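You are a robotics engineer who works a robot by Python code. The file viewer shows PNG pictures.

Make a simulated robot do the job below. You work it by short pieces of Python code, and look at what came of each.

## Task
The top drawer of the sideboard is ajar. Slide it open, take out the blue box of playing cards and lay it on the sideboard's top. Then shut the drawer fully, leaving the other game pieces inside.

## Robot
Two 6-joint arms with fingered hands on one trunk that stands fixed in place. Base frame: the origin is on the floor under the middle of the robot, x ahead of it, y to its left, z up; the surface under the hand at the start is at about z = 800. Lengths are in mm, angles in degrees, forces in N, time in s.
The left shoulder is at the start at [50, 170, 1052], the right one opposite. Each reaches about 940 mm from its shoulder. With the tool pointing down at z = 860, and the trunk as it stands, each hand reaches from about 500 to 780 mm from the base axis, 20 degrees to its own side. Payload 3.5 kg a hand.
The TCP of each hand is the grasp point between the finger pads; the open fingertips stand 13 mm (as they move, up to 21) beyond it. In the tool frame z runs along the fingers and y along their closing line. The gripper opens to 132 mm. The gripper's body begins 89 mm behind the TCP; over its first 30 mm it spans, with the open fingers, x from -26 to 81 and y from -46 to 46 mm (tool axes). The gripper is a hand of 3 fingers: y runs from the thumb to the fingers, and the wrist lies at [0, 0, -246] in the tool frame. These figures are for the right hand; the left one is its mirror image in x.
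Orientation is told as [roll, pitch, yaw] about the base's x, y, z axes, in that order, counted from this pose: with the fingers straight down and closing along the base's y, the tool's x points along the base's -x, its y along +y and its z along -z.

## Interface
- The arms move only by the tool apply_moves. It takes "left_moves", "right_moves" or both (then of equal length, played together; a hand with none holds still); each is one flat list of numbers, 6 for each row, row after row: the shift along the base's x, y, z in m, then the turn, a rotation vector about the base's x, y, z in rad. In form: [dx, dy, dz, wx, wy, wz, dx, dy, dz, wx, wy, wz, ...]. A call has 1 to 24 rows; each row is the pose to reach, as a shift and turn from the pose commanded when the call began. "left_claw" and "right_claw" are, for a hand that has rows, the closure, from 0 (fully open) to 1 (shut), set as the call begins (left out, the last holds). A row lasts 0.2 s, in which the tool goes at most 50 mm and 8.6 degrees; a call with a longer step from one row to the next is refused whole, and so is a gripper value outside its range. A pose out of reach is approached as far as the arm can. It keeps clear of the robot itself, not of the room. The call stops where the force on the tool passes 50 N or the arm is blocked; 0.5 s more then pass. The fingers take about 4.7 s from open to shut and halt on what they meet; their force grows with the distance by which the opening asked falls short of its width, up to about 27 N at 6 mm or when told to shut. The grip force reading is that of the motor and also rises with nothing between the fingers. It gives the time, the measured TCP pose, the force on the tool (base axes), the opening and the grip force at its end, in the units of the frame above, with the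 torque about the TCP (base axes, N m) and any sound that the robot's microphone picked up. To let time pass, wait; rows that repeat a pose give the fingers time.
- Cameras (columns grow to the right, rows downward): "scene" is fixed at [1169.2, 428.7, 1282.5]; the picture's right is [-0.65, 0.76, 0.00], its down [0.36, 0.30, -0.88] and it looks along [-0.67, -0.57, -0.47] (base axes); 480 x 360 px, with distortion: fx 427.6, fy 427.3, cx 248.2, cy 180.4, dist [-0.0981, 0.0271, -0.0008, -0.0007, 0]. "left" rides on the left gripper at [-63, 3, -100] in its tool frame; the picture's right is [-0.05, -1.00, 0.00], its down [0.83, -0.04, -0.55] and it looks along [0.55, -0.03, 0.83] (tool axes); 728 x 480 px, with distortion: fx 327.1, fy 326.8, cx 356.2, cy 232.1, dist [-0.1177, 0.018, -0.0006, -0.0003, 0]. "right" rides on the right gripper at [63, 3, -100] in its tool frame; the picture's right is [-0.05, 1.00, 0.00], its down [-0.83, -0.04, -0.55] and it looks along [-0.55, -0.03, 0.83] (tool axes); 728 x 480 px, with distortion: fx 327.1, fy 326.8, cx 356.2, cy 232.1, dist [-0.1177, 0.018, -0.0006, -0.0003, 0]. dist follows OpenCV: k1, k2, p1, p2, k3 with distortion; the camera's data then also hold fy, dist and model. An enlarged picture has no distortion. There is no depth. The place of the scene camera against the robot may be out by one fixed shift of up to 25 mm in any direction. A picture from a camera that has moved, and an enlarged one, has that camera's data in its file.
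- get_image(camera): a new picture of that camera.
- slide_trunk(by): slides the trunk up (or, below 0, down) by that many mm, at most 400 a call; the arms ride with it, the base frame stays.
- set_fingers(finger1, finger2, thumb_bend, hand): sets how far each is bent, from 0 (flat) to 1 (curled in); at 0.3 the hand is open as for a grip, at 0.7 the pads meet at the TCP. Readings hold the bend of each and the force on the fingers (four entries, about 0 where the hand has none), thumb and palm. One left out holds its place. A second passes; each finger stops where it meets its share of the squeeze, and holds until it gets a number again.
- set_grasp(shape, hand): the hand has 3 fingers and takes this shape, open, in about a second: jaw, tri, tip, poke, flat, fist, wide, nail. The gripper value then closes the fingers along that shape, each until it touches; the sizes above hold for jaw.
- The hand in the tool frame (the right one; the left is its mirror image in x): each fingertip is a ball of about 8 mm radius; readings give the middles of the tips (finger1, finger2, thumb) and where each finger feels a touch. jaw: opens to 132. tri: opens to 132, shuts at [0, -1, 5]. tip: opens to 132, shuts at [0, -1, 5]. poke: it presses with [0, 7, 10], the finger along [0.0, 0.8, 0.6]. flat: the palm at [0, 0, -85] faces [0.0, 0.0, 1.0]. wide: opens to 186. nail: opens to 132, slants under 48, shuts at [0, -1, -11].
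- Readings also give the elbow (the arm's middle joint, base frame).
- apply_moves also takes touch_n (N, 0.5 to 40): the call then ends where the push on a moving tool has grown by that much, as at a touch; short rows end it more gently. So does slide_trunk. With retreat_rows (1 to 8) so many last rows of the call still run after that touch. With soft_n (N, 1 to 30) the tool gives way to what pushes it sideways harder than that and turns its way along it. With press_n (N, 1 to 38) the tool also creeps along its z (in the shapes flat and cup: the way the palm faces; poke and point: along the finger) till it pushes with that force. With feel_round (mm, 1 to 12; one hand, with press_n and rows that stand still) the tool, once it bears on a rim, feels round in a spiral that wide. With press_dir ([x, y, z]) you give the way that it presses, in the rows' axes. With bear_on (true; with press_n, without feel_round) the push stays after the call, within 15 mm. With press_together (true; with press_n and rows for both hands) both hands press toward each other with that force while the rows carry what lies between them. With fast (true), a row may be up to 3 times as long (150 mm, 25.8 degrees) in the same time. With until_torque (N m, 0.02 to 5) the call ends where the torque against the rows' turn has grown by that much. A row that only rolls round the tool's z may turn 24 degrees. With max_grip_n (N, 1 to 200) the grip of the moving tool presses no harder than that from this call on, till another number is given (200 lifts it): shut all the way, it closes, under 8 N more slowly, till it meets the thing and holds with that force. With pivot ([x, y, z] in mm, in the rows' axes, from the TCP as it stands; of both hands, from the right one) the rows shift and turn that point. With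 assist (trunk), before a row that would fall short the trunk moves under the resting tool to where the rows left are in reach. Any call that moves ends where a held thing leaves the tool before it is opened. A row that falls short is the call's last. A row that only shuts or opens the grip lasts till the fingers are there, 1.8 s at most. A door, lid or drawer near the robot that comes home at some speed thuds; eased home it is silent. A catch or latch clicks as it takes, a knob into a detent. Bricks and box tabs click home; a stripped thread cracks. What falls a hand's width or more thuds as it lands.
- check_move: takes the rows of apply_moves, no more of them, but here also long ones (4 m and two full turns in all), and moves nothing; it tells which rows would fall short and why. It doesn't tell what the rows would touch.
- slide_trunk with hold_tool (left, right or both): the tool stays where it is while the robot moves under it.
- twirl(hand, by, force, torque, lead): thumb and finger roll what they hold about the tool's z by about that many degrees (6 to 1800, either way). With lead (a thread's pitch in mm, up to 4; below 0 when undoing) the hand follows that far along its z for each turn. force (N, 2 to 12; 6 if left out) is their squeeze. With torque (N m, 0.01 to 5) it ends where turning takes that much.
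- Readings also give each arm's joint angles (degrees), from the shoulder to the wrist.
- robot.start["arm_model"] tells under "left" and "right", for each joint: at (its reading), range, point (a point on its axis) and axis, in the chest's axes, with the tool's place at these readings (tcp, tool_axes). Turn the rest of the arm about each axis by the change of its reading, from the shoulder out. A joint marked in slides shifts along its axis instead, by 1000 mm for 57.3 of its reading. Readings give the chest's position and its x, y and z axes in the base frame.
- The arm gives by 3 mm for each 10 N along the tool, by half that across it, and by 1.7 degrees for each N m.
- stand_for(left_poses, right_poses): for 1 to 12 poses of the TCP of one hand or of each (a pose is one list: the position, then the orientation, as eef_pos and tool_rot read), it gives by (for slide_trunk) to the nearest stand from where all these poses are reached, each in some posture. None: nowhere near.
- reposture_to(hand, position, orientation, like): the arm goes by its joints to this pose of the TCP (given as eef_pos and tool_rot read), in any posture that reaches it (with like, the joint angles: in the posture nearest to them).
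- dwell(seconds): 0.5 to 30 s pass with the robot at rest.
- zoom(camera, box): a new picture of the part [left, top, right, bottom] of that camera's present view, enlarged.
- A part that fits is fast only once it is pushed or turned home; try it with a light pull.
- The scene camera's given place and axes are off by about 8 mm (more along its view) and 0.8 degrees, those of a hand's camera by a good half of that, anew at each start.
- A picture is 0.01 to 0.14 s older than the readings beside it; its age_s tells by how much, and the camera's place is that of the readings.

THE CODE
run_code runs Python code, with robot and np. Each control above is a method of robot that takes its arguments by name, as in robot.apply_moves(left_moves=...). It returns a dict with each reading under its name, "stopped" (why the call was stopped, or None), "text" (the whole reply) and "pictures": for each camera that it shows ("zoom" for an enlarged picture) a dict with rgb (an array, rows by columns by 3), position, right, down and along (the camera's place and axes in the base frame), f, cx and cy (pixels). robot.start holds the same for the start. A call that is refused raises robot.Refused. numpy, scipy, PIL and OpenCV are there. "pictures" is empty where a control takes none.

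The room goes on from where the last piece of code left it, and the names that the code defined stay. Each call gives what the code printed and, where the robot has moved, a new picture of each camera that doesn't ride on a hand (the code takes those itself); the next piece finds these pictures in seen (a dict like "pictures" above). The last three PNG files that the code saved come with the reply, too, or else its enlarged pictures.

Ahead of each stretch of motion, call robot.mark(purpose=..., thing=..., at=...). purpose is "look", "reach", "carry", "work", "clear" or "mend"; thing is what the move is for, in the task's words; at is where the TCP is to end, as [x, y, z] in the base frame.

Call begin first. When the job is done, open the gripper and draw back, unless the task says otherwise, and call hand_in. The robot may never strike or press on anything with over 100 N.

Request:
begin()

```text
The code runs in /workdir/runs/start0.
time_s: 0.0
left_eef_pos: [644.7, 177.6, 1067.8]
left_tool_rot: [0.0, 0.0, 0.1]
left_contact_force: [-0.3, 0.1, 0.2]
left_torque: [-0.03, -0.02, 0.02]
left_grip_width: 131.8
left_grasp_force: 0.1
left_shape: jaw
left_bend: [0.3, 0.3, 0.3]
left_finger forces: [0.0, 0.0, 0.0, 0.0, 0.0, 0.0]
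left_fingertips: [[-12.2, 73.9, 5.3], [11.5, 73.4, 5.1], [-0.2, -75.2, 3.6]]
left_joint angles: [0.8, 113.9, 0.0, 13.2, 0.1, -113.8, 89.2]
left_elbow: [551.3, 179.5, 1275.2]
right_eef_pos: [578.2, -281.7, 1005.1]
right_tool_rot: [-0.1, -0.1, 0.0]
right_contact_force: [0.1, 0.3, -0.1]
right_torque: [0.02, 0.0, -0.04]
right_grip_width: 132.0
right_grasp_force: 0.0
right_shape: jaw
right_bend: [0.3, 0.3, 0.3]
right_finger forces: [0.1, 0.1, 0.0, 0.0, 0.0, 0.1]
right_fingertips: [[11.8, 74.0, 3.9], [-11.7, 73.7, 4.4], [0.1, -75.3, 3.2]]
right_joint angles: [11.9, 110.5, 0.0, 8.9, 0.0, -110.5, -101.9]
right_elbow: [488.8, -261.3, 1217.1]
trunk travel left (down, up): [-537.0, 173.0]
chest position: [-0.4, -0.6, 1051.5]
chest axes: [[1.0, 0.0, -0.0003], [0.0, 1.0, 0.0001], [0.0003, -0.0001, 1.0]]
at 0 s; pictures: scene
```

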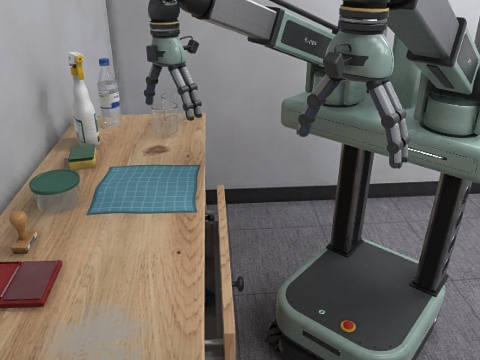

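```python
from PIL import Image
import json
print(robot.start.keys())
print(robot.start['arm_model'])
P={}
for c in ['scene','left','right']:
    r=robot.get_image(camera=c)
    p=r['pictures'][c]; P[c]=p
    print(c,{k:v for k,v in p.items() if k!='rgb'})
    im=Image.fromarray(p['rgb'])
    if c=='scene': im=im.resize((1440,1080),Image.LANCZOS)
    im.save(c+'0.png')
```

```text
dict_keys(['stopped', 'text', 'time_s', 'left_eef_pos', 'left_tool_rot', 'left_contact_force', 'left_torque', 'left_grip_width', 'left_grasp_force', 'left_shape', 'left_bend', 'left_finger forces', 'left_fingertips', 'left_joint angles', 'left_elbow', 'right_eef_pos', 'right_tool_rot', 'right_contact_force', 'right_torque', 'right_grip_width', 'right_grasp_force', 'right_shape', 'right_bend', 'right_finger forces', 'right_fingertips', 'right_joint angles', 'right_elbow', 'trunk travel left (down, up)', 'chest position', 'chest axes', 'pictures', 'arm_model'])
{'left': {'at': [0.84, 113.94, 0.01, 13.16, 0.07, -113.8, 89.24], 'range': [[-107.0, 107.0], [38.0, 138.0], [0.0, 0.0], [0.0, 16.0], [-164.0, 164.0], [-115.0, 115.0], [-172.0, 172.0]], 'point': [[49.8, 170.1, -129.3], [49.7, 170.1, 0.7], [323.9, 174.2, 122.5], [552.1, 177.5, 223.9], [552.1, 177.5, 223.9], [643.4, 178.9, 264.4], [643.6, 178.8, 199.4]], 'axis': [[-0.0003, 0.0001, 1.0], [0.0147, -0.9999, 0.0001], [0.0, 0.0, 0.0], [0.9138, 0.0135, 0.4059], [-0.9138, -0.0135, -0.4059], [0.0142, -0.9999, 0.0013], [-0.0026, 0.0013, 1.0]], 'slides': [False, False, False, True, False, False, False], 'tcp': [644.1, 178.6, 18.1], 'tool_axes': [[-1.0, -0.001, -0.0026], [-0.001, 1.0, -0.0013], [0.0026, -0.0013, -1.0]]}, 'right': {'at': [11.93, 110.46, 0.0, 8.92, 0.0, -110.46, -101.93], 'range': [[-107.0, 107.0], [38.0, 138.0], [0.0, 0.0], [0.0, 16.0],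 [-164.0, 164.0], [-115.0, 115.0], [-172.0, 172.0]], 'point': [[49.8, -169.9, -129.3], [49.7, -169.9, 0.7], [324.7, -228.0, 105.7], [485.7, -262.0, 167.1], [485.7, -262.0, 167.1], [577.4, -281.3, 202.1], [577.4, -281.3, 137.1]], 'axis': [[0.0003, -0.0001, -1.0], [-0.2067, -0.9784, 0.0001], [0.0, 0.0, 0.0], [0.9166, -0.1936, 0.3498], [0.9166, -0.1936, 0.3498], [-0.2067, -0.9784, 0.0001], [0.0002, -0.0002, -1.0]], 'slides': [False, False, False, True, False, False, False], 'tcp': [577.4, -281.4, -44.3], 'tool_axes': [[-1.0, 0.0, -0.0002], [0.0, 1.0, -0.0002], [0.0002, -0.0002, -1.0]]}}
scene {'position': array([1169.2,  428.7, 1282.5]), 'right': array([-0.6486,  0.7611,  0.    ]), 'down': array([ 0.3579,  0.305 , -0.8825]), 'along': array([-0.6717, -0.5725, -0.4702]), 'f': 427.6, 'cx': 248.2, 'cy': 180.4, 'fy': 427.3, 'dist': array([-0.0981,  0.0271, -0.0008, -0.0007,  0.    ]), 'model': 'radial', 'age_s': 0.033}
left {'position': array([ 707. ,  180.7, 1168.4]), 'right': array([ 5.300e-02, -9.986e-01, -4.000e-04]), 'down': array([-0.8318, -0.0443,  0.5533]), 'along': array([-0.5526, -0.029 , -0.8329]), 'f': 327.1, 'cx': 356.2, 'cy': 232.1, 'fy': 326.8, 'dist': array([-0.1177,  0.018 , -0.0006, -0.0003,  0.    ]), 'model': 'radial', 'age_s': 0.04}
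right {'position': array([ 514.6, -278.3, 1106.2]), 'right': array([ 5.170e-02,  9.986e-01, -1.000e-04]), 'down': array([ 0.8309, -0.043 ,  0.5549]), 'along': array([ 0.5541, -0.0289, -0.8319]), 'f': 327.1, 'cx': 356.2, 'cy': 232.1, 'fy': 326.8, 'dist': array([-0.1177,  0.018 , -0.0006, -0.0003,  0.    ]), 'model': 'radial', 'age_s': 0.029}
at 0 s; pictures: scene0.png, left0.png, right0.png
```

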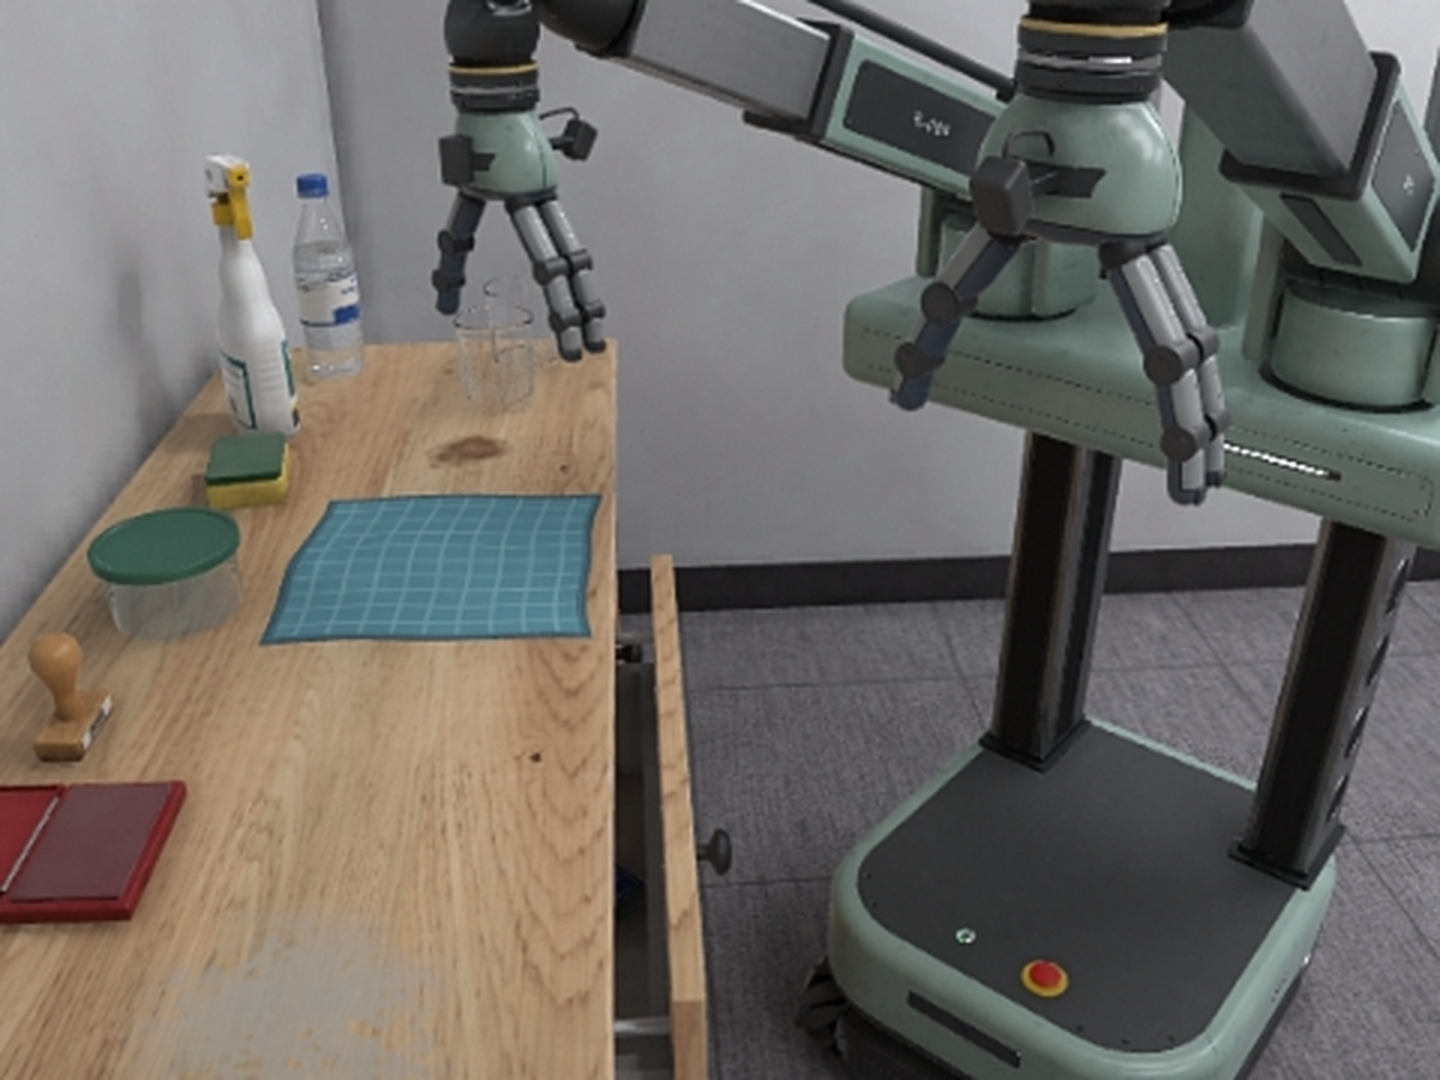

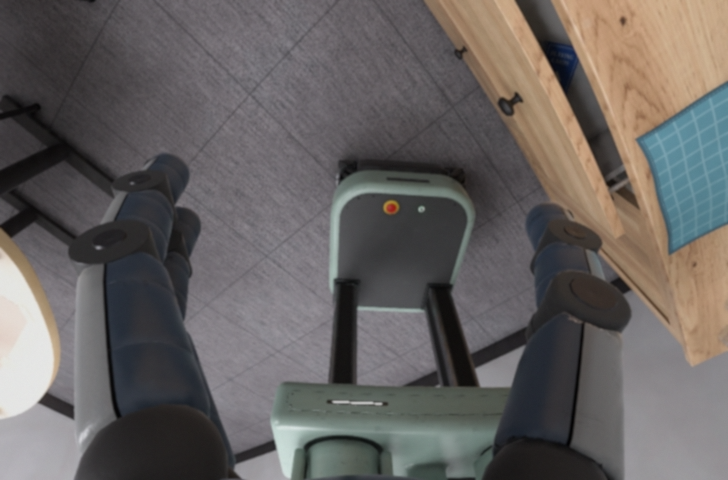

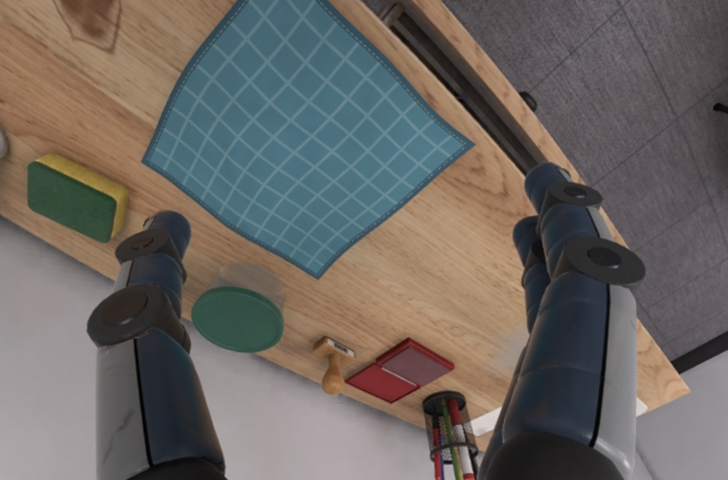

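```python
import cv2
np.set_printoptions(precision=1,suppress=True)
def ray(p,u,v):
    K=np.array([[p['f'],0,p['cx']],[0,p.get('fy',p['f']),p['cy']],[0,0,1]])
    d=p.get('dist',None)
    if d is None: d=np.zeros(5)
    x,y=cv2.undistortPointsIter(np.array([[[u,v]]],float),K,np.array(d,float),None,None,(3,100,1e-9))[0,0]
    r=np.array(p['right'])*x+np.array(p['down'])*y+np.array(p['along'])
    return np.array(p['position'],float),r/np.linalg.norm(r)
def onz(p,u,v,z):
    o,r=ray(p,u,v); return o+r*(z-o[2])/r[2]
def tri(*obs):
    A=np.zeros((3,3));b=np.zeros(3);R=[]
    for p,u,v in obs:
        o,r=ray(p,u,v);M=np.eye(3)-np.outer(r,r);A+=M;b+=M@o;R.append((o,M))
    X=np.linalg.solve(A,b)
    return X,[round(float(np.linalg.norm(M@(X-o))),1) for o,M in R]
def proj(p,X):
    d=np.array(X,float)-p['position'];x=d@p['right']/(d@p['along']);y=d@p['down']/(d@p['along'])
    k=p.get('dist',None)
    if k is not None:
        r2=x*x+y*y;s=1+k[0]*r2+k[1]*r2*r2
        x,y=x*s+2*k[2]*x*y+k[3]*(r2+2*x*x),y*s+k[2]*(r2+2*y*y)+2*k[3]*x*y
    return np.array([p['cx']+p['f']*x,p['cy']+p.get('fy',p['f'])*y])
def zoom(c,box,name):
    r=robot.zoom(camera=c,box=box);p=r['pictures']['zoom']
    Image.fromarray(p['rgb']).save(name+'.png');print(name,p['rgb'].shape,p['f'],p['cx'],p['cy']);return p
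Zs=zoom('scene',[150,170,330,360],'zs')
Zl=zoom('left',[420,0,700,260],'zl')
Zr=zoom('right',[350,0,630,220],'zr')
```

```text
zs (358, 480, 3) 788.6 255.3 19.1
zl (479, 728, 3) 497.6 9.5 429.0
zr (479, 728, 3) 604.7 73.9 501.3
at 0 s; pictures: zs.png, zl.png, zr.png
```

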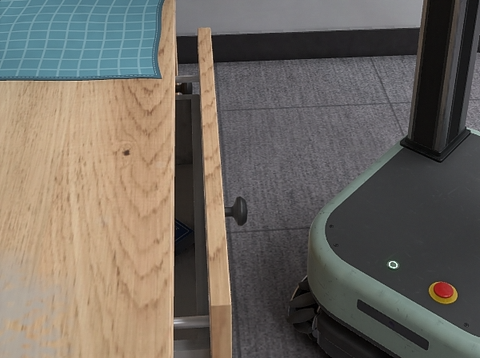

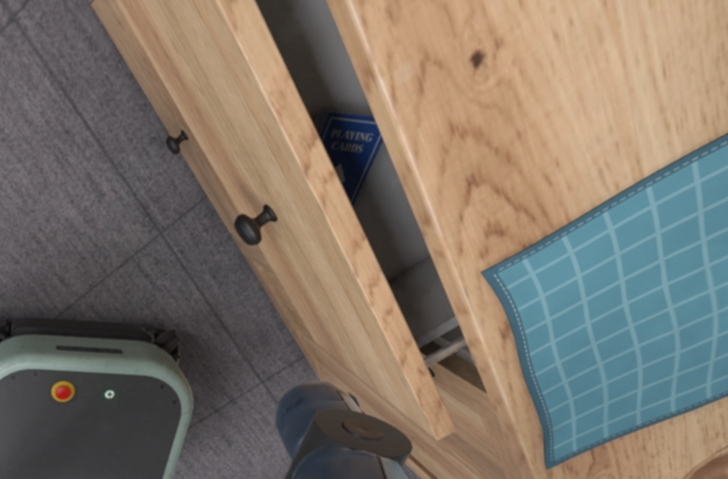

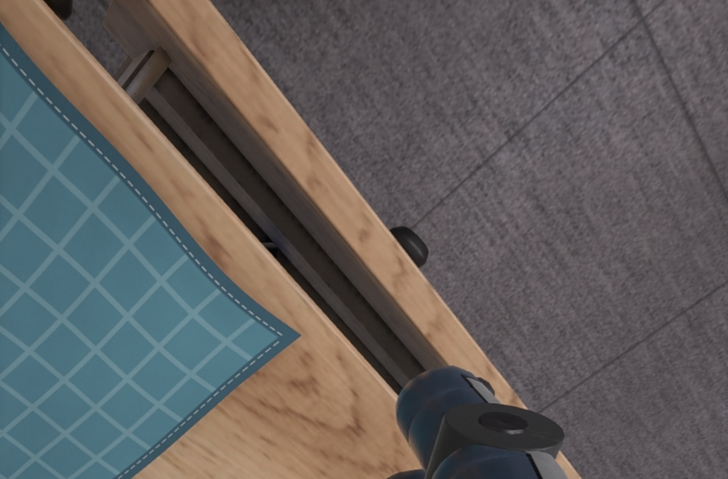

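```python
print('knob',tri((Zs,241,211),(Zl,248,229)), tri((Zs,241,211),(Zl,248,229),(Zr,410,247)))
print('cloth corner',tri((Zs,162,78),(Zl,481,272),(Zr,300,335)),tri((Zl,481,272),(Zr,300,335)))
print('knot',tri((Zs,126,152),(Zl,477,59)))
print('drawer front far corner',tri((Zs,211,27),(Zl,438,440)))
for nm,p,pts in [('s',Zs,[(176,10),(175,150),(173,350)]),('l',Zl,[(328,0),(420,218),(484,385)]),('r',Zr,[(50,12),(250,228),(395,392)])]:
    print(nm,[onz(p,u,v,800) for u,v in pts])
Zs2=zoom('scene',[195,240,275,320],'zs2')
Zl2=zoom('left',[480,20,600,130],'zl2')
Zl3=zoom('left',[0,0,364,480],'zl3')
```

```text
knob (array([603.8, -78.6, 606.3]), [1.6, 1.6]) (array([618.8, -52.8, 645. ]), [13.3, 10.9, 9.8])
cloth corner (array([ 626.5, -170.2,  788.3]), [13.0, 12.0, 6.7]) (array([ 620.4, -168.3,  802.8]), [0.5, 0.5])
knot (array([ 743.6, -119.7,  762.1]), [3.8, 3.8])
drawer front far corner (array([ 418. , -303.7,  715.2]), [4.7, 4.7])
s [array([ 528.7, -255.7,  800. ]), array([741.8, -40.3, 800. ]), array([908.7, 127.9, 800. ])]
l [array([762.8,   3.6, 800. ]), array([ 653.1, -107. ,  800. ]), array([ 528.1, -227.4,  800. ])]
r [array([ 485.8, -286.3,  800. ]), array([ 569.4, -198.7,  800. ]), array([ 656.3, -111.1,  800. ])]
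zs2 (358, 480, 3) 1875.2 298.3 -262.3
zl2 (479, 728, 3) 1155.7 -350.7 850.6
zl3 (479, 728, 3) 266.3 384.3 230.1
at 0 s; pictures: zs2.png, zl2.png, zl3.png
```

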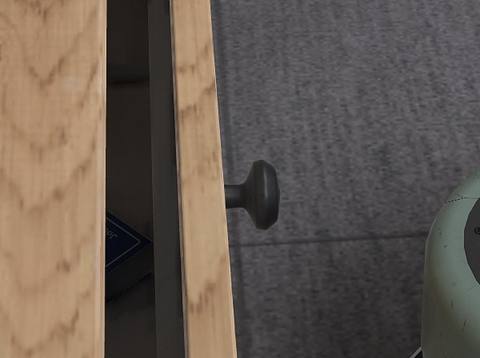

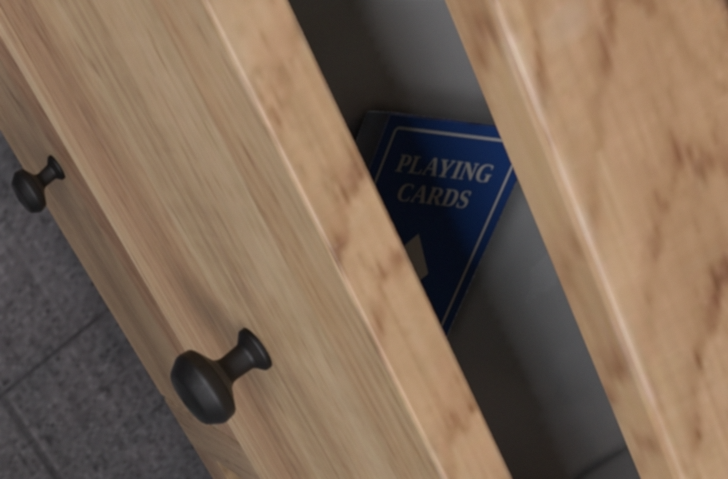

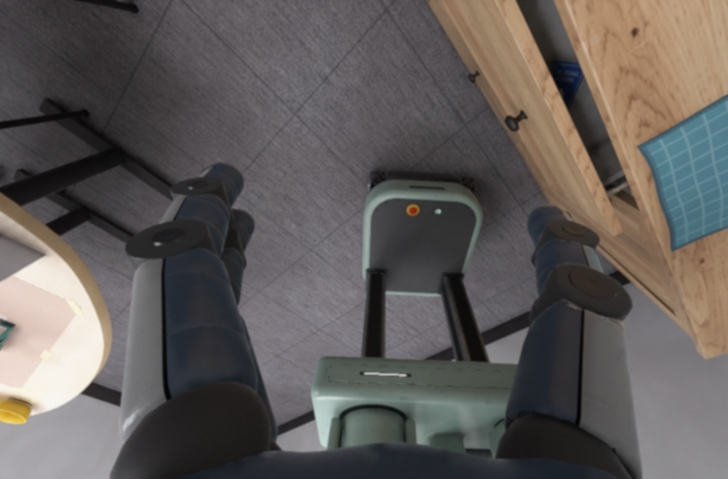

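```python
Za=zoom('scene',[130,60,230,135],'za')
Zb=zoom('scene',[285,80,425,185],'zb')
Zc=zoom('scene',[80,140,240,260],'zc')
```

```text
za (358, 480, 3) 1998.2 562.6 570.8
zb (358, 480, 3) 1426.0 -123.1 342.3
zc (358, 480, 3) 1254.6 503.3 120.1
at 0 s; pictures: za.png, zb.png, zc.png
```

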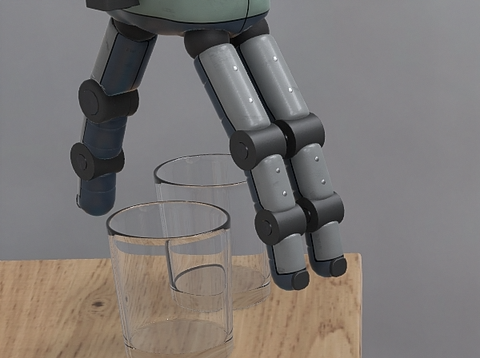

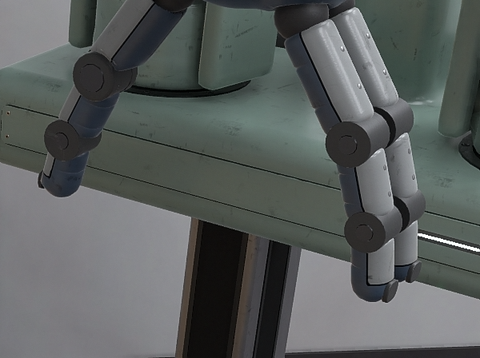

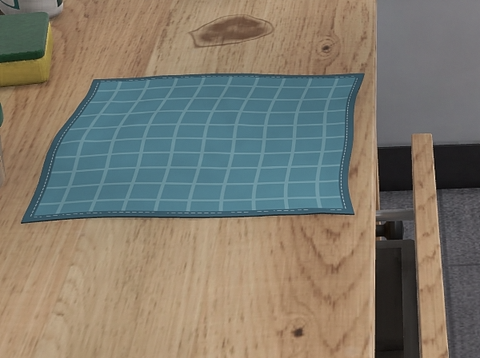

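```python
from scipy.spatial.transform import Rotation as Rot
from scipy.optimize import least_squares
R0=np.diag([-1.,1,-1])
def Rtool(rpy): return Rot.from_euler('xyz',rpy,degrees=True).as_matrix()@R0
def rpy_of(R): return Rot.from_matrix(R@R0.T).as_euler('xyz',degrees=True)
S=robot.start
def tips(S,h): return [np.array(S[h+'_eef_pos'])+Rtool(S[h+'_tool_rot'])@np.array(t) for t in S[h+'_fingertips']]
tl,tr=tips(S,'left'),tips(S,'right')
print([proj(Zb,t) for t in tl],[proj(Za,t) for t in tr])
for p in (Zs,Zs2,Za,Zb,Zc,P['scene']): p['cam']='scene'
for p in (Zl,Zl2,Zl3,P['left']): p['cam']='left'
for p in (Zr,P['right']): p['cam']='right'
def corr(p,c):
    q=dict(p);A=np.array([p['right'],p['down'],p['along']]).T
    A2=A@Rot.from_rotvec(np.radians(c[3:])).as_matrix()
    q['position']=p['position']+A@c[:3];q['right'],q['down'],q['along']=A2.T
    return q
known=[(Zb,368,286,tl[0]),(Zb,399,267,tl[1]),(Zb,62,181,tl[2]),(Za,290,274,tr[1]),(Za,327,262,tr[0]),(Za,96,198,tr[2])]
feat={'A':[(Zc,355,214),(Zl,481,272),(Zr,300,335)],'B':[(Zc,364,73),(Zl,546,468)],'C':[(Zc,21,223),(P['right'],319,279)],'D':[(Zc,94,80),(P['right'],142,162)],
'knot':[(Zc,297,332),(Zl,477,59)],'estop':[(Zs,443,289),(Zl,62,391)],'led':[(Zs,393,265),(Zl,109,394)],'corner':[(Za,361,254),(P['left'],692,366)],
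'knob':[(Zs2,264,194),(Zl2,203,387),(Zr,407,248)],'dfar':[(Zc,432,134),(Zl,438,440)]}
names=list(feat);cams=['scene','left','right']
X0=np.array([tri(*feat[n])[0] for n in names])
def res(x):
    C={c:x[6*i:6*i+6] for i,c in enumerate(cams)};X=x[18:].reshape(-1,3);r=[]
    r+=list(C['scene']/[15,15,15,.6,.6,.6]);r+=list(C['left']/[3,3,3,.35,.35,.35]);r+=list(C['right']/[3,3,3,.35,.35,.35])
    for p,u,v,T in known: r+=list((proj(corr(p,C[p['cam']]),T)-[u,v])/p['f']/0.002)
    for n,T in zip(names,X):
        for p,u,v in feat[n]: r+=list((proj(corr(p,C[p['cam']]),T)-[u,v])/p['f']/0.002)
    zs=[X[names.index(n)][2]-(2 if len(n)==1 else 0) for n in ['A','B','C','D','knot','corner']]
    r+=list((np.array(zs)-np.mean(zs))/1.5)
    return np.array(r)
sol=least_squares(res,np.r_[np.zeros(18),X0.ravel()],loss='soft_l1')
C={c:sol.x[6*i:6*i+6] for i,c in enumerate(cams)}
np.set_printoptions(precision=2)
print(C,sol.cost);print(sol.fun[18:])
for n,T in zip(names,sol.x[18:].reshape(-1,3)): print(n,T)
```

```text
[array([389.9, 229.9]), array([413. , 210.8]), array([ 80.6, 132.3])] [array([355.6, 212.9]), array([317.1, 226.4]), array([124.4, 155. ])]
{'scene': array([  6.41, -18.41,   9.47,   0.33,   0.33,  -0.23]), 'left': array([-0.46,  0.55, -0.69, -0.13,  0.01, -0.43]), 'right': array([ 0.71, -0.62, -2.06, -0.2 , -0.09,  0.15])} 6.185781962767222
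[ 1.66  0.29 -0.91 -0.26 -0.25 -0.42 -0.13  0.24  0.44 -0.28  0.18  0.07
 -0.43  0.08  0.26 -0.27  0.27 -0.47  0.23  0.48  0.11  0.08  0.95  0.23
 -0.2   0.38 -0.4   0.26  0.03 -0.15  0.1   0.26  0.06  0.04 -0.05  0.
 -0.04  0.02  0.06  0.    0.04 -0.02  0.31 -0.44  0.07 -0.19 -0.73 -0.23
 -0.56  0.45 -0.13  0.36 -0.36 -0.38 -0.16 -0.05 -0.08  0.01 -0.22  0.29
  0.08 -0.08]
A [ 621.26 -167.02  802.17]
B [ 449.69 -332.49  802.31]
C [ 786.59 -339.31  801.95]
D [ 618.23 -504.76  802.72]
knot [741.86 -93.17 800.41]
estop [217.35  49.36 286.25]
led [203.49 -53.06 263.  ]
corner [ 134.44 -634.88  800.16]
knob [613.8  -52.02 662.2 ]
dfar [ 458.37 -242.66  777.07]
at 0 s; pictures: none, as the robot has not moved
```

```python
def cc(p): return corr(p,C[p['cam']])
np.set_printoptions(precision=1)
E=[]
for nm,p,pts in [('s',Zs,[(176,10),(175,150),(173,350)]),('r',Zr,[(50,12),(250,228),(395,392)]),('a',Za,[(361,254)]),('r',P['right'],[(690,391)])]:
    e=[onz(cc(p),u,v,800) for u,v in pts];E+=e;print(nm,e)
E=np.array(E);u_,s_,vt=np.linalg.svd(E[:,:2]-E[:,:2].mean(0));print(np.degrees(np.arctan2(vt[0,1],vt[0,0])))
ang=np.arctan2(abs(vt[0,1]),abs(vt[0,0]))
T=np.array([np.cos(ang),np.sin(ang),0]);N=np.array([-np.sin(ang),np.cos(ang),0]);Z=np.array([0,0,1.])
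knob=sol.x[18:].reshape(-1,3)[names.index('knob')]
O=T*(knob@T)+N*(E@N).mean()
def sb(X): X=np.array(X)-O;return np.array([X@T,X@N,X[2]])
def bs(t,n,z): return O+T*t+N*n+Z*z
print('O',O,'edge',[sb(e) for e in E]);print('knob',sb(knob))
print('front top',[sb(onz(cc(Zs),u,v,777)) for u,v in [(198,28),(211,27),(211,306),(231,305)]])
print('front top r',[sb(onz(cc(Zr),u,v,777)) for u,v in [(211,0),(390,228),(520,398),(152,0),(440,350)]])
print('front top l',[sb(onz(cc(Zl2),u,v,777)) for u,v in [(290,0),(511,478),(205,0),(440,470)]])
def onn(p,u,v,n):
    o,r=ray(p,u,v);return o+r*(n-(o-O)@N)/(r@N)
def ont(p,u,v,t):
    o,r=ray(p,u,v);return o+r*(t-(o-O)@T)/(r@T)
print('knob base',sb(ont(cc(Zl2),254,348,0)),sb(ont(cc(Zl2),203,387,0)))
for z in (580,600,620): print('box',[sb(onz(cc(Zl2),u,v,z)) for u,v in [(390,115),(497,125),(517,180),(446,335)]],sb(onz(cc(Zs2),152,242,z)))
print('robot origin',sb([0,0,0]),'shoulders',sb([50,170,1052]),sb([50,-170,1052]))
print('base corner',[sb(onz(cc(Zs),u,v,275)) for u,v in [(310,230),(330,200),(400,145),(320,270)]])
print('knob dia',70/Zs2['f']*np.linalg.norm(knob-Zs2['position'])*0.97)
```

```text
s [array([ 483.1, -282.8,  800. ]), array([705.7, -59. , 800. ]), array([879. , 114.6, 800. ])]
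r [array([ 485.2, -285.5,  800. ]), array([ 569.4, -197.7,  800. ]), array([ 657.1, -109.7,  800. ])]
a [array([ 137.5, -633.2,  800. ])]
r [array([1179. ,  417.5,  800. ])]
45.2624998345994
O [ 664.2 -102.     0. ] edge [array([-255.9,    1.4,  800. ]), array([ 59.7,   0.8, 800. ]), array([305. ,  -0.1, 800. ]), array([-256.4,   -2. ,  800. ]), array([-134.8,    0. ,  800. ]), array([-10.5,  -0.4, 800. ]), array([-748.1,    0.2,  800. ]), array([731.3,   0. , 800. ])]
knob [ -0.   71.  662.2]
front top [array([-244.1,   30.7,  777. ]), array([-245.7,   48.7,  777. ]), array([244.5,  30.2, 777. ]), array([244.8,  46.8, 777. ])]
front top r [array([-209.9,   47.3,  777. ]), array([-74.7,  48.2, 777. ]), array([ 64.6,  47.7, 777. ]), array([-228.6,   30.8,  777. ]), array([  2.5,  31.7, 777. ])]
front top l [array([128.9,  28. , 777. ]), array([-42.9,  29.6, 777. ]), array([144.4,  45.2, 777. ]), array([-24.5,  46.2, 777. ])]
knob base [  0.   47.8 662.1] [  0.   70.4 662.2]
box [array([ 11.2, -57.3, 580. ]), array([-23.1, -90.1, 580. ]), array([-49.8, -89.1, 580. ]), array([-92.2, -41.7, 580. ])] [-59.2  15.6 580. ]
box [array([ 18.6, -49.6, 600. ]), array([-14.5, -81.3, 600. ]), array([-40.3, -80.4, 600. ]), array([-81.3, -34.5, 600. ])] [-37.5  15.8 600. ]
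box [array([ 26.1, -41.9, 620. ]), array([ -5.8, -72.5, 620. ]), array([-30.7, -71.6, 620. ]), array([-70.3, -27.4, 620. ])] [-15.8  16.  620. ]
robot origin [-395.1  543.6    0. ] shoulders [-239.1  627.8 1052. ] [-480.6  388.4 1052. ]
base corner [array([-376. ,  225.9,  275. ]), array([-454.9,  276.8,  275. ]), array([-616.9,  456. ,  275. ]), array([-276.8,  228.5,  275. ])]
knob dia 34.812664759813224
at 0 s; pictures: none, as the robot has not moved
```

```python
from scipy.spatial.transform import Slerp
from scipy.interpolate import PchipInterpolator, CubicSpline
last=dict(S)
cmd={h:(np.array(S[h+'_eef_pos'],float),Rtool(S[h+'_tool_rot'])) for h in ('left','right')}
def rows_of(h,poses):
    p0,Ra=cmd[h];out=[]
    for p,R in poses: out+=list((np.array(p)-p0)/1000)+list(Rot.from_matrix(R@Ra.T).as_rotvec())
    return [float(x) for x in out]
def ease(n,a=0.25,b=0.25):
    t=(np.arange(2000)+.5)/2000;v=np.ones(2000)
    if a>0: v=np.minimum(v,t/a)
    if b>0: v=np.minimum(v,(1-t)/b)
    s=np.cumsum(v);s/=s[-1]
    return np.interp(np.arange(1,n+1)/n,(np.arange(2000)+1)/2000,s)
def line(a,b,ss):
    sl=Slerp([0,1],Rot.from_matrix([a[1],b[1]]))
    return [(a[0]+(b[0]-a[0])*s,sl(min(s,1)).as_matrix()) for s in ss]
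def steps(h,poses):
    q=[cmd[h]]+list(poses)
    return max(np.linalg.norm(b[0]-a[0]) for a,b in zip(q,q[1:])),max(np.degrees(Rot.from_matrix(b[1]@a[1].T).magnitude()) for a,b in zip(q,q[1:]))
def show(r,hs=('left','right')):
    print('t',r['time_s'],'stopped',r['stopped'],'chest',r['chest position'])
    for h in hs:
        F=np.array(r[h+'_contact_force'])
        print(h,r[h+'_eef_pos'],'sb',sb(r[h+'_eef_pos']),r[h+'_tool_rot'],'F(t,n,z)',np.array([F@T,F@N,F[2]]),'tq',r[h+'_torque'],'w',r[h+'_grip_width'],'gf',r[h+'_grasp_force'],'ff',r[h+'_finger forces'],'tips',r[h+'_fingertips'],'q',r[h+'_joint angles'])
    for l in r['text'].split('\n'):
        if l.split(':')[0] not in S: print('  >',l)
def move(left=None,right=None,**kw):
    global last
    if left is not None: kw['left_moves']=rows_of('left',left)
    if right is not None: kw['right_moves']=rows_of('right',right)
    r=robot.apply_moves(**kw);last=r
    for h,ps in (('left',left),('right',right)):
        if ps is None: continue
        if r['stopped'] or any(k in kw for k in('soft_n','press_n')): cmd[h]=(np.array(r[h+'_eef_pos'],float),Rtool(r[h+'_tool_rot']))
        else: cmd[h]=(np.array(ps[-1][0],float),ps[-1][1])
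    show(r,[h for h,ps in (('left',left),('right',right)) if ps is not None]);return r
def Rknob(tilt,yaw):
    R=np.array([-Z,T,-N]).T
    return Rot.from_rotvec(-Z*np.radians(yaw)).as_matrix()@Rot.from_rotvec(T*np.radians(tilt)).as_matrix()@R
def armgeo(h,p,R,zc=1052):
    sh=np.array([50,170 if h=='left' else -170,zc]);w=p-246*R[:,2];d=w-sh;L=np.linalg.norm(d)
    return 'wrist',w,'L %.0f elev %.0f head %.0f pitch %.0f'%(L,np.degrees(np.arcsin(d[2]/L)),np.degrees(np.arctan2(d[1],d[0])),np.degrees(np.arccos(d@R[:,2]/L)))
for tilt,yaw in [(0,0),(20,0),(20,8),(15,10),(20,12),(10,15)]:
    R=Rknob(tilt,yaw);print('---',tilt,yaw,np.linalg.det(R),R[:,2]@T,R[:,2]@N,R[2,2])
    ps=[(bs(0,71,662)-60*R[:,2],R)]+[(bs(0,71+d,662),R) for d in (0,100,160,180,200,220)]
    print(armgeo('left',*ps[1]),armgeo('left',*ps[-2]))
    print(robot.check_move(left_moves=rows_of('left',ps))['text'])
print('back edge',[sb(onz(cc(P['right']),u,v,800)) for u,v in [(0,216),(100,274),(300,375)]])
Zh=zoom('scene',[130,0,230,75],'zh')
```

```text
--- 0 0 1.0 1.53918144889432e-17 -1.0000000000000002 0.0
('wrist', array([439. , 121.1, 662. ]), 'L 553 elev -45 head -7 pitch 56') ('wrist', array([297. , 261.9, 662. ]), 'L 471 elev -56 head 20 pitch 76')
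left hand would fall short: row 1, 2, 3, 4, 5, 6, 7 (row 1: joint 3 at its end (1 is at the shoulder); short by 252.0 mm and 54.0 degrees; no clear posture reaches the last pose from here; with assist the robot looks for a place from which the rows are in reach)
left fingertips at the last pose, as now bent (base frame): [[513.0, 153.0, 675.0], [513.0, 153.0, 651.0], [407.0, 48.0, 663.0]]
--- 20 0 0.9999999999999999 7.65298201074673e-17 -0.9396926207859084 -0.3420201433256687
('wrist', array([449.6, 110.7, 746.1]), 'L 507 elev -37 head -8 pitch 36') ('wrist', array([307.5, 251.5, 746.1]), 'L 408 elev -49 head 18 pitch 57')
left hand would fall short: row 1, 2, 3, 4, 5, 6, 7 (row 1: joint 3 at its end (1 is at the shoulder); short by 192.0 mm and 36.0 degrees; no clear posture reaches the last pose from here; it does with the tool turned by [10.0, 20.0, -20.0] degrees about the base axes; with assist the robot looks for a place from which the rows are in reach)
left fingertips at the last pose, as now bent (base frame): [[516.0, 150.0, 673.0], [510.0, 156.0, 650.0], [407.0, 48.0, 662.0]]
--- 20 8 0.9999999999999994 -0.13077993598406576 -0.9305475967963661 -0.3420201433256687
('wrist', array([473.8, 132. , 746.1]), 'L 524 elev -36 head -5 pitch 44') ('wrist', array([331.8, 272.7, 746.1]), 'L 428 elev -46 head 20 pitch 64')
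left hand would fall short: row 3, 4, 5, 6, 7 (row 3: the arm would meet the robot's body; short by 18.0 mm and 0.0 degrees; no clear posture reaches the last pose from here; it does with the tool turned by [13.0, 19.0, -20.0] degrees about the base axes; with assist the robot looks for a place from which the rows are in reach)
left fingertips at the last pose, as now bent (base frame): [[521.0, 141.0, 673.0], [516.0, 148.0, 650.0], [400.0, 55.0, 662.0]]
--- 15 10 1.0 -0.16773125949652065 -0.9512512425641979 -0.25881904510252074
('wrist', array([476.6, 142. , 725.7]), 'L 538 elev -37 head -4 pitch 50') ('wrist', array([334.5, 282.8, 725.7]), 'L 447 elev -47 head 22 pitch 70')
left hand would fall short: row 3, 4, 5, 6, 7 (row 3: the arm would meet the robot's body; short by 43.0 mm and 0.0 degrees; no clear posture reaches the last pose from here; it does with the tool turned by [14.0, 17.0, -20.0] degrees about the base axes; with assist the robot looks for a place from which the rows are in reach)
left fingertips at the last pose, as now bent (base frame): [[522.0, 140.0, 673.0], [519.0, 145.0, 650.0], [398.0, 57.0, 662.0]]
--- 20 12 0.9999999999999994 -0.1953730816365698 -0.9191580824489981 -0.3420201433256687
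('wrist', array([487. , 141.3, 746.1]), 'L 534 elev -35 head -4 pitch 49') ('wrist', array([344.9, 282. , 746.1]), 'L 439 elev -44 head 21 pitch 67')
left hand would fall short: row 3, 4, 5, 6, 7 (row 3: the arm would meet the robot's body; short by 6.0 mm and 0.0 degrees; no clear posture reaches the last pose from here; it does with the tool turned by [14.0, 18.0, -20.0] degrees about the base axes; with assist the robot looks for a place from which the rows are in reach)
left fingertips at the last pose, as now bent (base frame): [[524.0, 137.0, 673.0], [519.0, 144.0, 650.0], [396.0, 59.0, 662.0]]
--- 10 15 1.0 -0.2548870022441789 -0.9512512425641978 -0.17364817766693036
('wrist', array([491.7, 157.2, 704.7]), 'L 562 elev -38 head -2 pitch 59') ('wrist', array([349.6, 298. , 704.7]), 'L 476 elev -47 head 23 pitch 78')
left hand would fall short: row 3, 4, 5, 6, 7 (row 3: the arm would meet the robot's body; short by 59.0 mm and 0.0 degrees; no clear posture reaches the last pose from here; it does with the tool turned by [17.0, 14.0, -21.0] degrees about the base axes; with assist the robot looks for a place from which the rows are in reach)
left fingertips at the last pose, as now bent (base frame): [[525.0, 135.0, 674.0], [523.0, 138.0, 650.0], [394.0, 63.0, 662.0]]
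back edge [array([-448.8, -453.3,  800. ]), array([-307.7, -452.2,  800. ]), array([  26.9, -448. ,  800. ])]
zh (358, 480, 3) 1947.6 557.0 841.2
at 0 s; pictures: scene, zh.png
```

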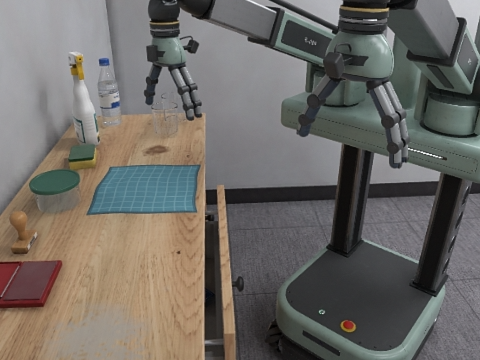

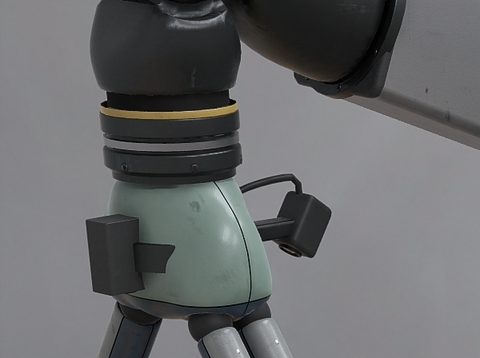

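```python
def Rk2(tilt,yaw):
    z=Rknob(tilt,yaw)[:,2];y=np.cross(z,N);y/=np.linalg.norm(y)
    if y[2]>0: y=-y
    return np.array([np.cross(y,z),y,z]).T
for tilt,yaw in [(12,18),(12,20),(8,20)]:
    R=Rk2(tilt,yaw);print('---',tilt,yaw,'x',sb(O+R[:,0]*100),'y',sb(O+R[:,1]*100),np.degrees(Rot.from_matrix(R@cmd['left'][1].T).magnitude()))
    for dz in (70,85,100,115,130):
        ps=[(bs(0,71,662+dz)-60*R[:,2],R)]+[(bs(0,71+d,662+dz),R) for d in (0,100,160,180,190,200,220)]
        print(dz,armgeo('left',*ps[-3])[2],robot.check_move(left_moves=rows_of('left',ps))['text'].split('\n')[0][:150])
pr,Rr=cmd['right']
for q in [(63,3,-100),(81,0,-119),(-63,0,-100),(-63,0,-140),(-50,0,-100),(-50,0,-140),(0,0,-89),(0,0,-246)]: print(q,proj(corr(Zh,C['scene']),pr+Rr@np.array(q)))
```

```text
--- 12 18 x [-76.6  36.7 -52.7] y [ 56.7   0.  -82.4] 78.16000138284153
70 L 435 elev -38 head 22 pitch 78 left hand would fall short: row 4, 5, 6, 7, 8 (row 4: the arm would meet the robot's body; short by 5.0 mm and 0.0 degrees; no clear posture reaches t
85 L 426 elev -37 head 22 pitch 78 left hand would fall short: row 5, 6, 7, 8 (row 5: the arm would meet the robot's body; short by 4.0 mm and 0.0 degrees; no clear posture reaches the 
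100 L 418 elev -35 head 22 pitch 79 left hand would fall short: row 6, 7, 8 (row 6: joint 3 at its end (1 is at the shoulder); short by 11.0 mm and 0.0 degrees; the last pose is in reach
115 L 409 elev -33 head 22 pitch 79 left hand would fall short: row 4, 5, 6, 7, 8 (row 4: joint 3 at its end (1 is at the shoulder); short by 8.0 mm and 0.0 degrees; the last pose is in 
130 L 401 elev -31 head 22 pitch 79 left hand would fall short: row 4, 5, 6, 7, 8 (row 4: joint 3 at its end (1 is at the shoulder); short by 26.0 mm and 0.0 degrees; the last pose is in
--- 12 20 x [-78.1  39.4 -48.5] y [ 52.8   0.  -84.9] 78.11264297467034
70 L 442 elev -37 head 22 pitch 80 left hand would fall short: row 5, 6, 7, 8 (row 5: the arm would meet the robot's body; short by 16.0 mm and 0.0 degrees; no clear posture reaches the
85 L 433 elev -36 head 22 pitch 80 left hand would fall short: row 6, 7, 8 (row 6: the arm would meet the robot's body; short by 7.0 mm and 0.0 degrees; no clear posture reaches the las
100 L 424 elev -34 head 22 pitch 80 left hand would fall short: row 8 (row 8: joint 3 at its end (1 is at the shoulder); short by 21.0 mm and 0.0 degrees; the last pose is in reach with 
115 L 416 elev -33 head 22 pitch 81 left hand would fall short: row 5, 6, 7, 8 (row 5: joint 3 at its end (1 is at the shoulder); short by 9.0 mm and 0.0 degrees; the last pose is in rea
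130 L 408 elev -31 head 22 pitch 81 left hand would fall short: row 4, 5, 6, 7, 8 (row 4: joint 3 at its end (1 is at the shoulder); short by 9.0 mm and 0.0 degrees; the last pose is in 
--- 8 20 x [-86.1  36.6 -35.4] y [ 38.   -0.  -92.5] 82.0900543307728
70 L 452 elev -39 head 22 pitch 83 left hand would fall short: row 4, 5, 6, 7, 8 (row 4: the arm would meet the robot's body; short by 23.0 mm and 0.0 degrees; no clear posture reaches 
85 L 443 elev -38 head 22 pitch 83 left hand would fall short: row 5, 6, 7, 8 (row 5: the arm would meet the robot's body; short by 21.0 mm and 0.0 degrees; no clear posture reaches the
100 L 434 elev -36 head 22 pitch 83 left hand would fall short: row 6, 7, 8 (row 6: the arm would meet the robot's body; short by 10.0 mm and 0.0 degrees; no clear posture reaches the la
115 L 425 elev -34 head 22 pitch 83 left hand would fall short: row 8 (row 8: joint 3 at its end (1 is at the shoulder); short by 20.0 mm and 0.0 degrees; the last pose is in reach with 
130 L 417 elev -33 head 22 pitch 83 left hand would fall short: row 5, 6, 7, 8 (row 5: joint 3 at its end (1 is at the shoulder); short by 7.0 mm and 0.0 degrees; the last pose is in rea
(63, 3, -100) [292.9 269. ]
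(81, 0, -119) [314.4 221.5]
(-63, 0, -100) [ 71.3 312.3]
(-63, 0, -140) [ 61.1 215.8]
(-50, 0, -100) [ 95.8 307.3]
(-50, 0, -140) [ 86.2 211.8]
(0, 0, -89) [187.2 313.8]
(0, 0, -246) [157.2 -67.8]
at 0 s; pictures: scene
```

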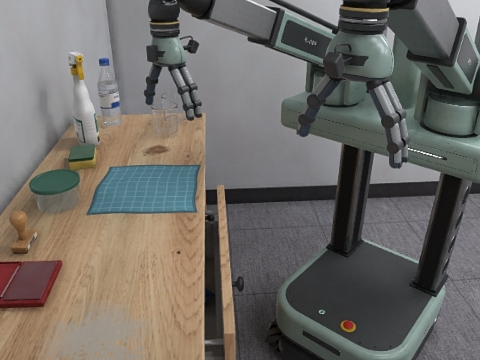

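```python
Rk=Rk2(10,22)
gk=bs(0,74,662)
robot.mark(purpose='reach',thing='knob of the top drawer',at=[float(v) for v in gk])
r=robot.slide_trunk(by=-112);last=r;show(r)
for h in cmd: cmd[h]=(np.array(r[h+'_eef_pos'],float),Rtool(r[h+'_tool_rot']))
pre=gk+N*35-Rk[:,2]*20
path=line(cmd['left'],(pre,Rk),ease(14))
print(steps('left',path))
print(robot.check_move(left_moves=rows_of('left',path+[(gk+N*d,Rk) for d in (0,100,160,180,190,200,210,220)]))['text'])
```

```text
t 1.9 stopped None chest [0.9, 0.2, 940.9]
left [645.0, 177.8, 958.6] sb [185.2 210.6 958.6] [0.0, 0.0, 0.1] F(t,n,z) [0.2 0.4 0.3] tq [-0.01, -0.01, 0.01] w 131.8 gf 0.0 ff [0.0, 0.0, 0.0, 0.1, 0.1, 0.0] tips [[-12.2, 73.9, 5.3], [11.5, 73.4, 5.1], [-0.2, -75.2, 3.6]] q [0.8, 113.9, 0.0, 13.2, 0.1, -113.8, 89.2]
right [578.2, -280.9, 894.1] sb [-187.6  -64.8  894.1] [-0.1, -0.1, 0.0] F(t,n,z) [-0.  -0.4  0.6] tq [0.01, 0.0, -0.01] w 132.0 gf 0.0 ff [0.0, 0.0, 0.1, 0.1, 0.0, 0.0] tips [[11.8, 74.0, 3.9], [-11.7, 73.7, 4.4], [0.1, -75.3, 3.2]] q [12.0, 110.4, 0.0, 8.9, 0.0, -110.4, -102.0]
(np.float64(33.60322357270065), np.float64(7.619052112947799))
left hand would fall short: row 22 (row 22: joint 3 at its end (1 is at the shoulder); short by 11.0 mm and 0.0 degrees; no clear posture reaches the last pose from here; it does with the tool turned by [-6.0, 0.0, -14.0] degrees about the base axes; with assist the robot looks for a place from which the rows are in reach)
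left fingertips at the last pose, as now bent (base frame): [[489.0, 127.0, 597.0], [469.0, 120.0, 588.0], [434.0, 79.0, 727.0]]
at 2 s; pictures: scene
```

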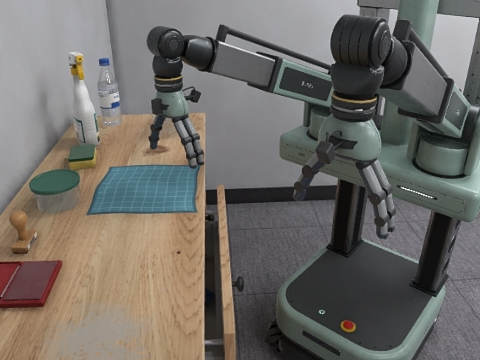

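```python
robot.mark(purpose='reach',thing='knob of the top drawer',at=[float(v) for v in pre])
r=move(left=path,left_claw=0.56)
def pic(c,name):
    p=robot.get_image(camera=c)['pictures'][c];p['cam']=c;Image.fromarray(p['rgb']).save(name+'.png');return p
def zoom(c,box,name):
    p=robot.zoom(camera=c,box=box)['pictures']['zoom'];p['cam']=c
    Image.fromarray(p['rgb']).save(name+'.png');return p
L1=pic('left','l1')
uv=proj(cc(L1),knob);print(uv)
L1z=zoom('left',[int(uv[0]-100),int(uv[1]-66),int(uv[0]+100),int(uv[1]+66)],'l1z')
S1=zoom('scene',[210,240,330,330],'s1')
print(proj(cc(L1z),knob),proj(cc(L1z),bs(0,47.5,662)),[proj(cc(S1),t) for t in tips(r,'left')])
```

```text
t 5.3 stopped None chest [0.8, 0.2, 941.0]
left [577.5, -7.1, 662.5] sb [  6.4 128.4 662.5] [-79.3, -22.8, 19.4] F(t,n,z) [-0.4  0.3 -0.2] tq [-0.01, 0.0, 0.01] w 58.0 gf 0.0 ff [0.0, 0.0, 0.0, 0.0, 0.1, 0.0] tips [[-11.8, 36.0, 5.3], [11.9, 36.7, 4.8], [0.5, -38.3, 4.3]] q [6.1, 61.4, 0.0, 4.2, 89.6, -70.1, 39.8]
  > left joints allow a turn about the tool's z of: [210.0, -130.0]
[364.2 127.8]
[362.7 252.3] [363.3 147. ] [array([210.8, 241.8]), array([223.9, 229.5]), array([214.9, 104.1])]
at 5 s; pictures: scene, l1.png, l1z.png, s1.png
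```

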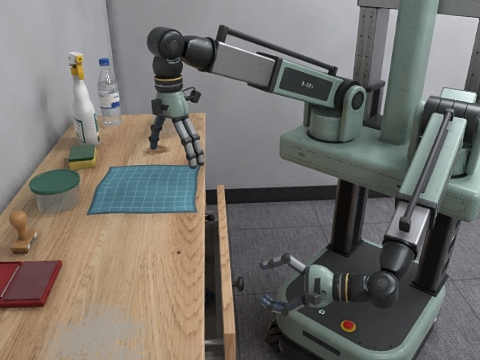

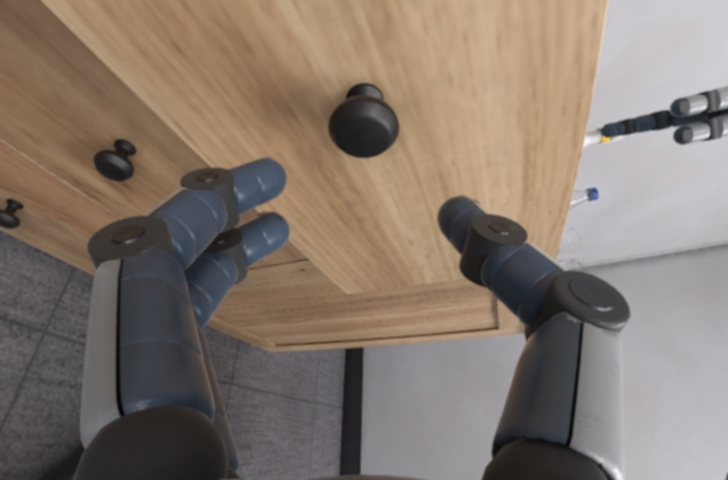

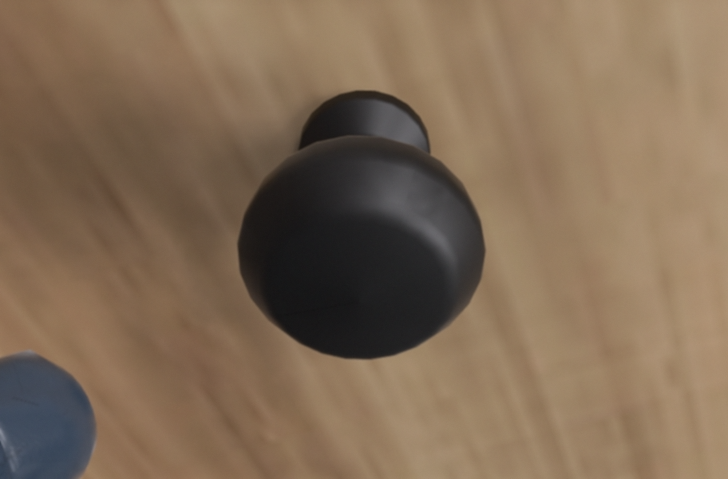

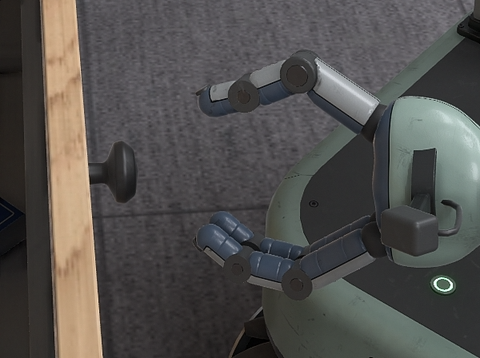

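```python
k2,e=tri((cc(L1z),361,247),(cc(Zs2),264,194),(cc(Zl2),203,387));print(sb(k2),e)
gk=bs(0,64.8,662)-4.5*Rk[:,2]
robot.mark(purpose='reach',thing='knob of the top drawer',at=[float(v) for v in gk])
r=move(left=line(cmd['left'],(gk,Rk),ease(6,0.25,0.5)))
if not r['stopped'] and np.linalg.norm(r['left_contact_force'])<4:
    r=move(left=[(gk,Rk)],left_claw=1.0,max_grip_n=20)
L2=pic('left','l2');S2=zoom('scene',[200,240,300,315],'s2')
```

```text
[  0.8  71.3 662.6] [0.4, 0.9, 1.0]
t 7.8 stopped None chest [0.8, 0.1, 941.0]
left [615.9, -52.3, 660.8] sb [  1.3  69.3 660.8] [-79.3, -22.8, 19.3] F(t,n,z) [-0.7  0.6 -0.3] tq [0.01, -0.02, 0.0] w 58.0 gf 0.0 ff [0.0, 0.0, 0.0, 0.0, 0.0, 0.0] tips [[-11.8, 36.0, 5.3], [11.9, 36.7, 4.8], [0.5, -38.3, 4.3]] q [0.1, 63.2, 0.0, 6.1, 91.5, -64.8, 41.7]
  > left joints allow a turn about the tool's z of: [210.0, -130.0]
t 10.1 stopped None chest [0.8, -0.0, 941.0]
left [616.1, -52.6, 662.1] sb [  1.2  68.9 662.1] [-79.4, -23.0, 19.2] F(t,n,z) [-0.8 -3.2  3.3] tq [-0.08, -0.06, -0.07] w 24.4 gf 19.4 ff [8.3, 9.9, 0.1, 0.1, 19.9, 0.1] tips [[-12.3, 19.0, 4.7], [12.1, 21.5, 4.8], [-0.1, -20.1, 3.8]] q [0.0, 63.2, 0.0, 6.1, 91.7, -64.9, 41.6]
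  > left_mean force: [0.34, -0.71, 0.79]
  > left_touch: [[-8.3, 18.3, -0.3], [9.2, 16.2, 3.5], [0.1, -14.0, 3.0]]
  > right_mean force: [0.06, -0.08, -0.02]
  > left joints allow a turn about the tool's z of: [210.0, -130.0]
at 10 s; pictures: scene, l2.png, s2.png
```

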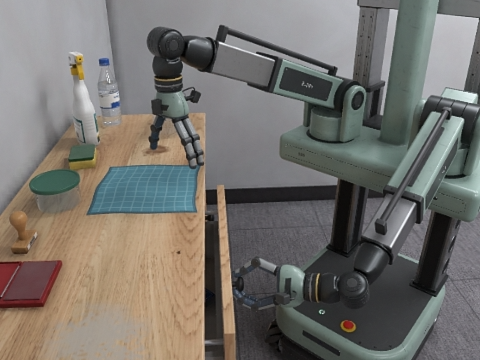

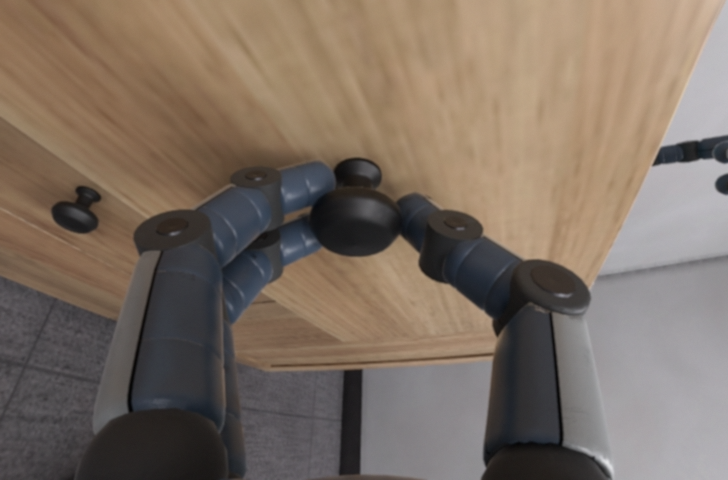

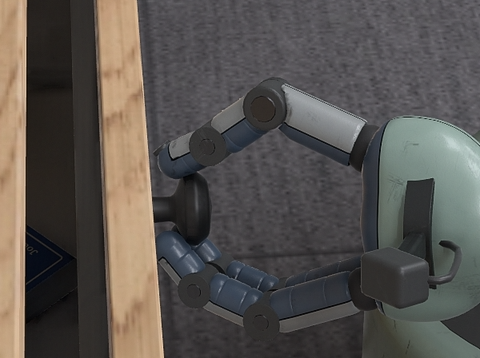

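```python
gk_open=gk+N*190
robot.mark(purpose='work',thing='top drawer',at=[float(v) for v in gk_open])
r=move(left=line(cmd['left'],(gk_open,Rk),ease(20,0.25,0.35)))
R3=pic('right','r3');S3=zoom('scene',[190,170,400,360],'s3');L3=pic('left','l3')
```

```text
t 14.5 stopped None chest [1.1, -0.1, 941.0]
left [484.1, 78.2, 662.1] sb [  1.2 254.8 662.1] [-79.7, -23.0, 19.3] F(t,n,z) [  2.3 -13.    3.9] tq [-0.11, -0.1, -0.07] w 23.8 gf 19.7 ff [11.4, 9.5, 0.0, 0.1, 18.6, 0.1] tips [[-12.3, 19.0, 4.7], [12.1, 21.5, 4.8], [-0.1, -20.1, 3.8]] q [21.4, 56.7, 0.0, 0.7, 83.2, -83.1, 33.9]
  > left_touch: [[-9.4, 18.1, 0.2], [8.2, 15.8, 4.2], [-0.6, -14.4, 3.5]]
  > left joints allow a turn about the tool's z of: [200.0, -130.0]
at 14 s; pictures: scene, r3.png, s3.png, l3.png
```

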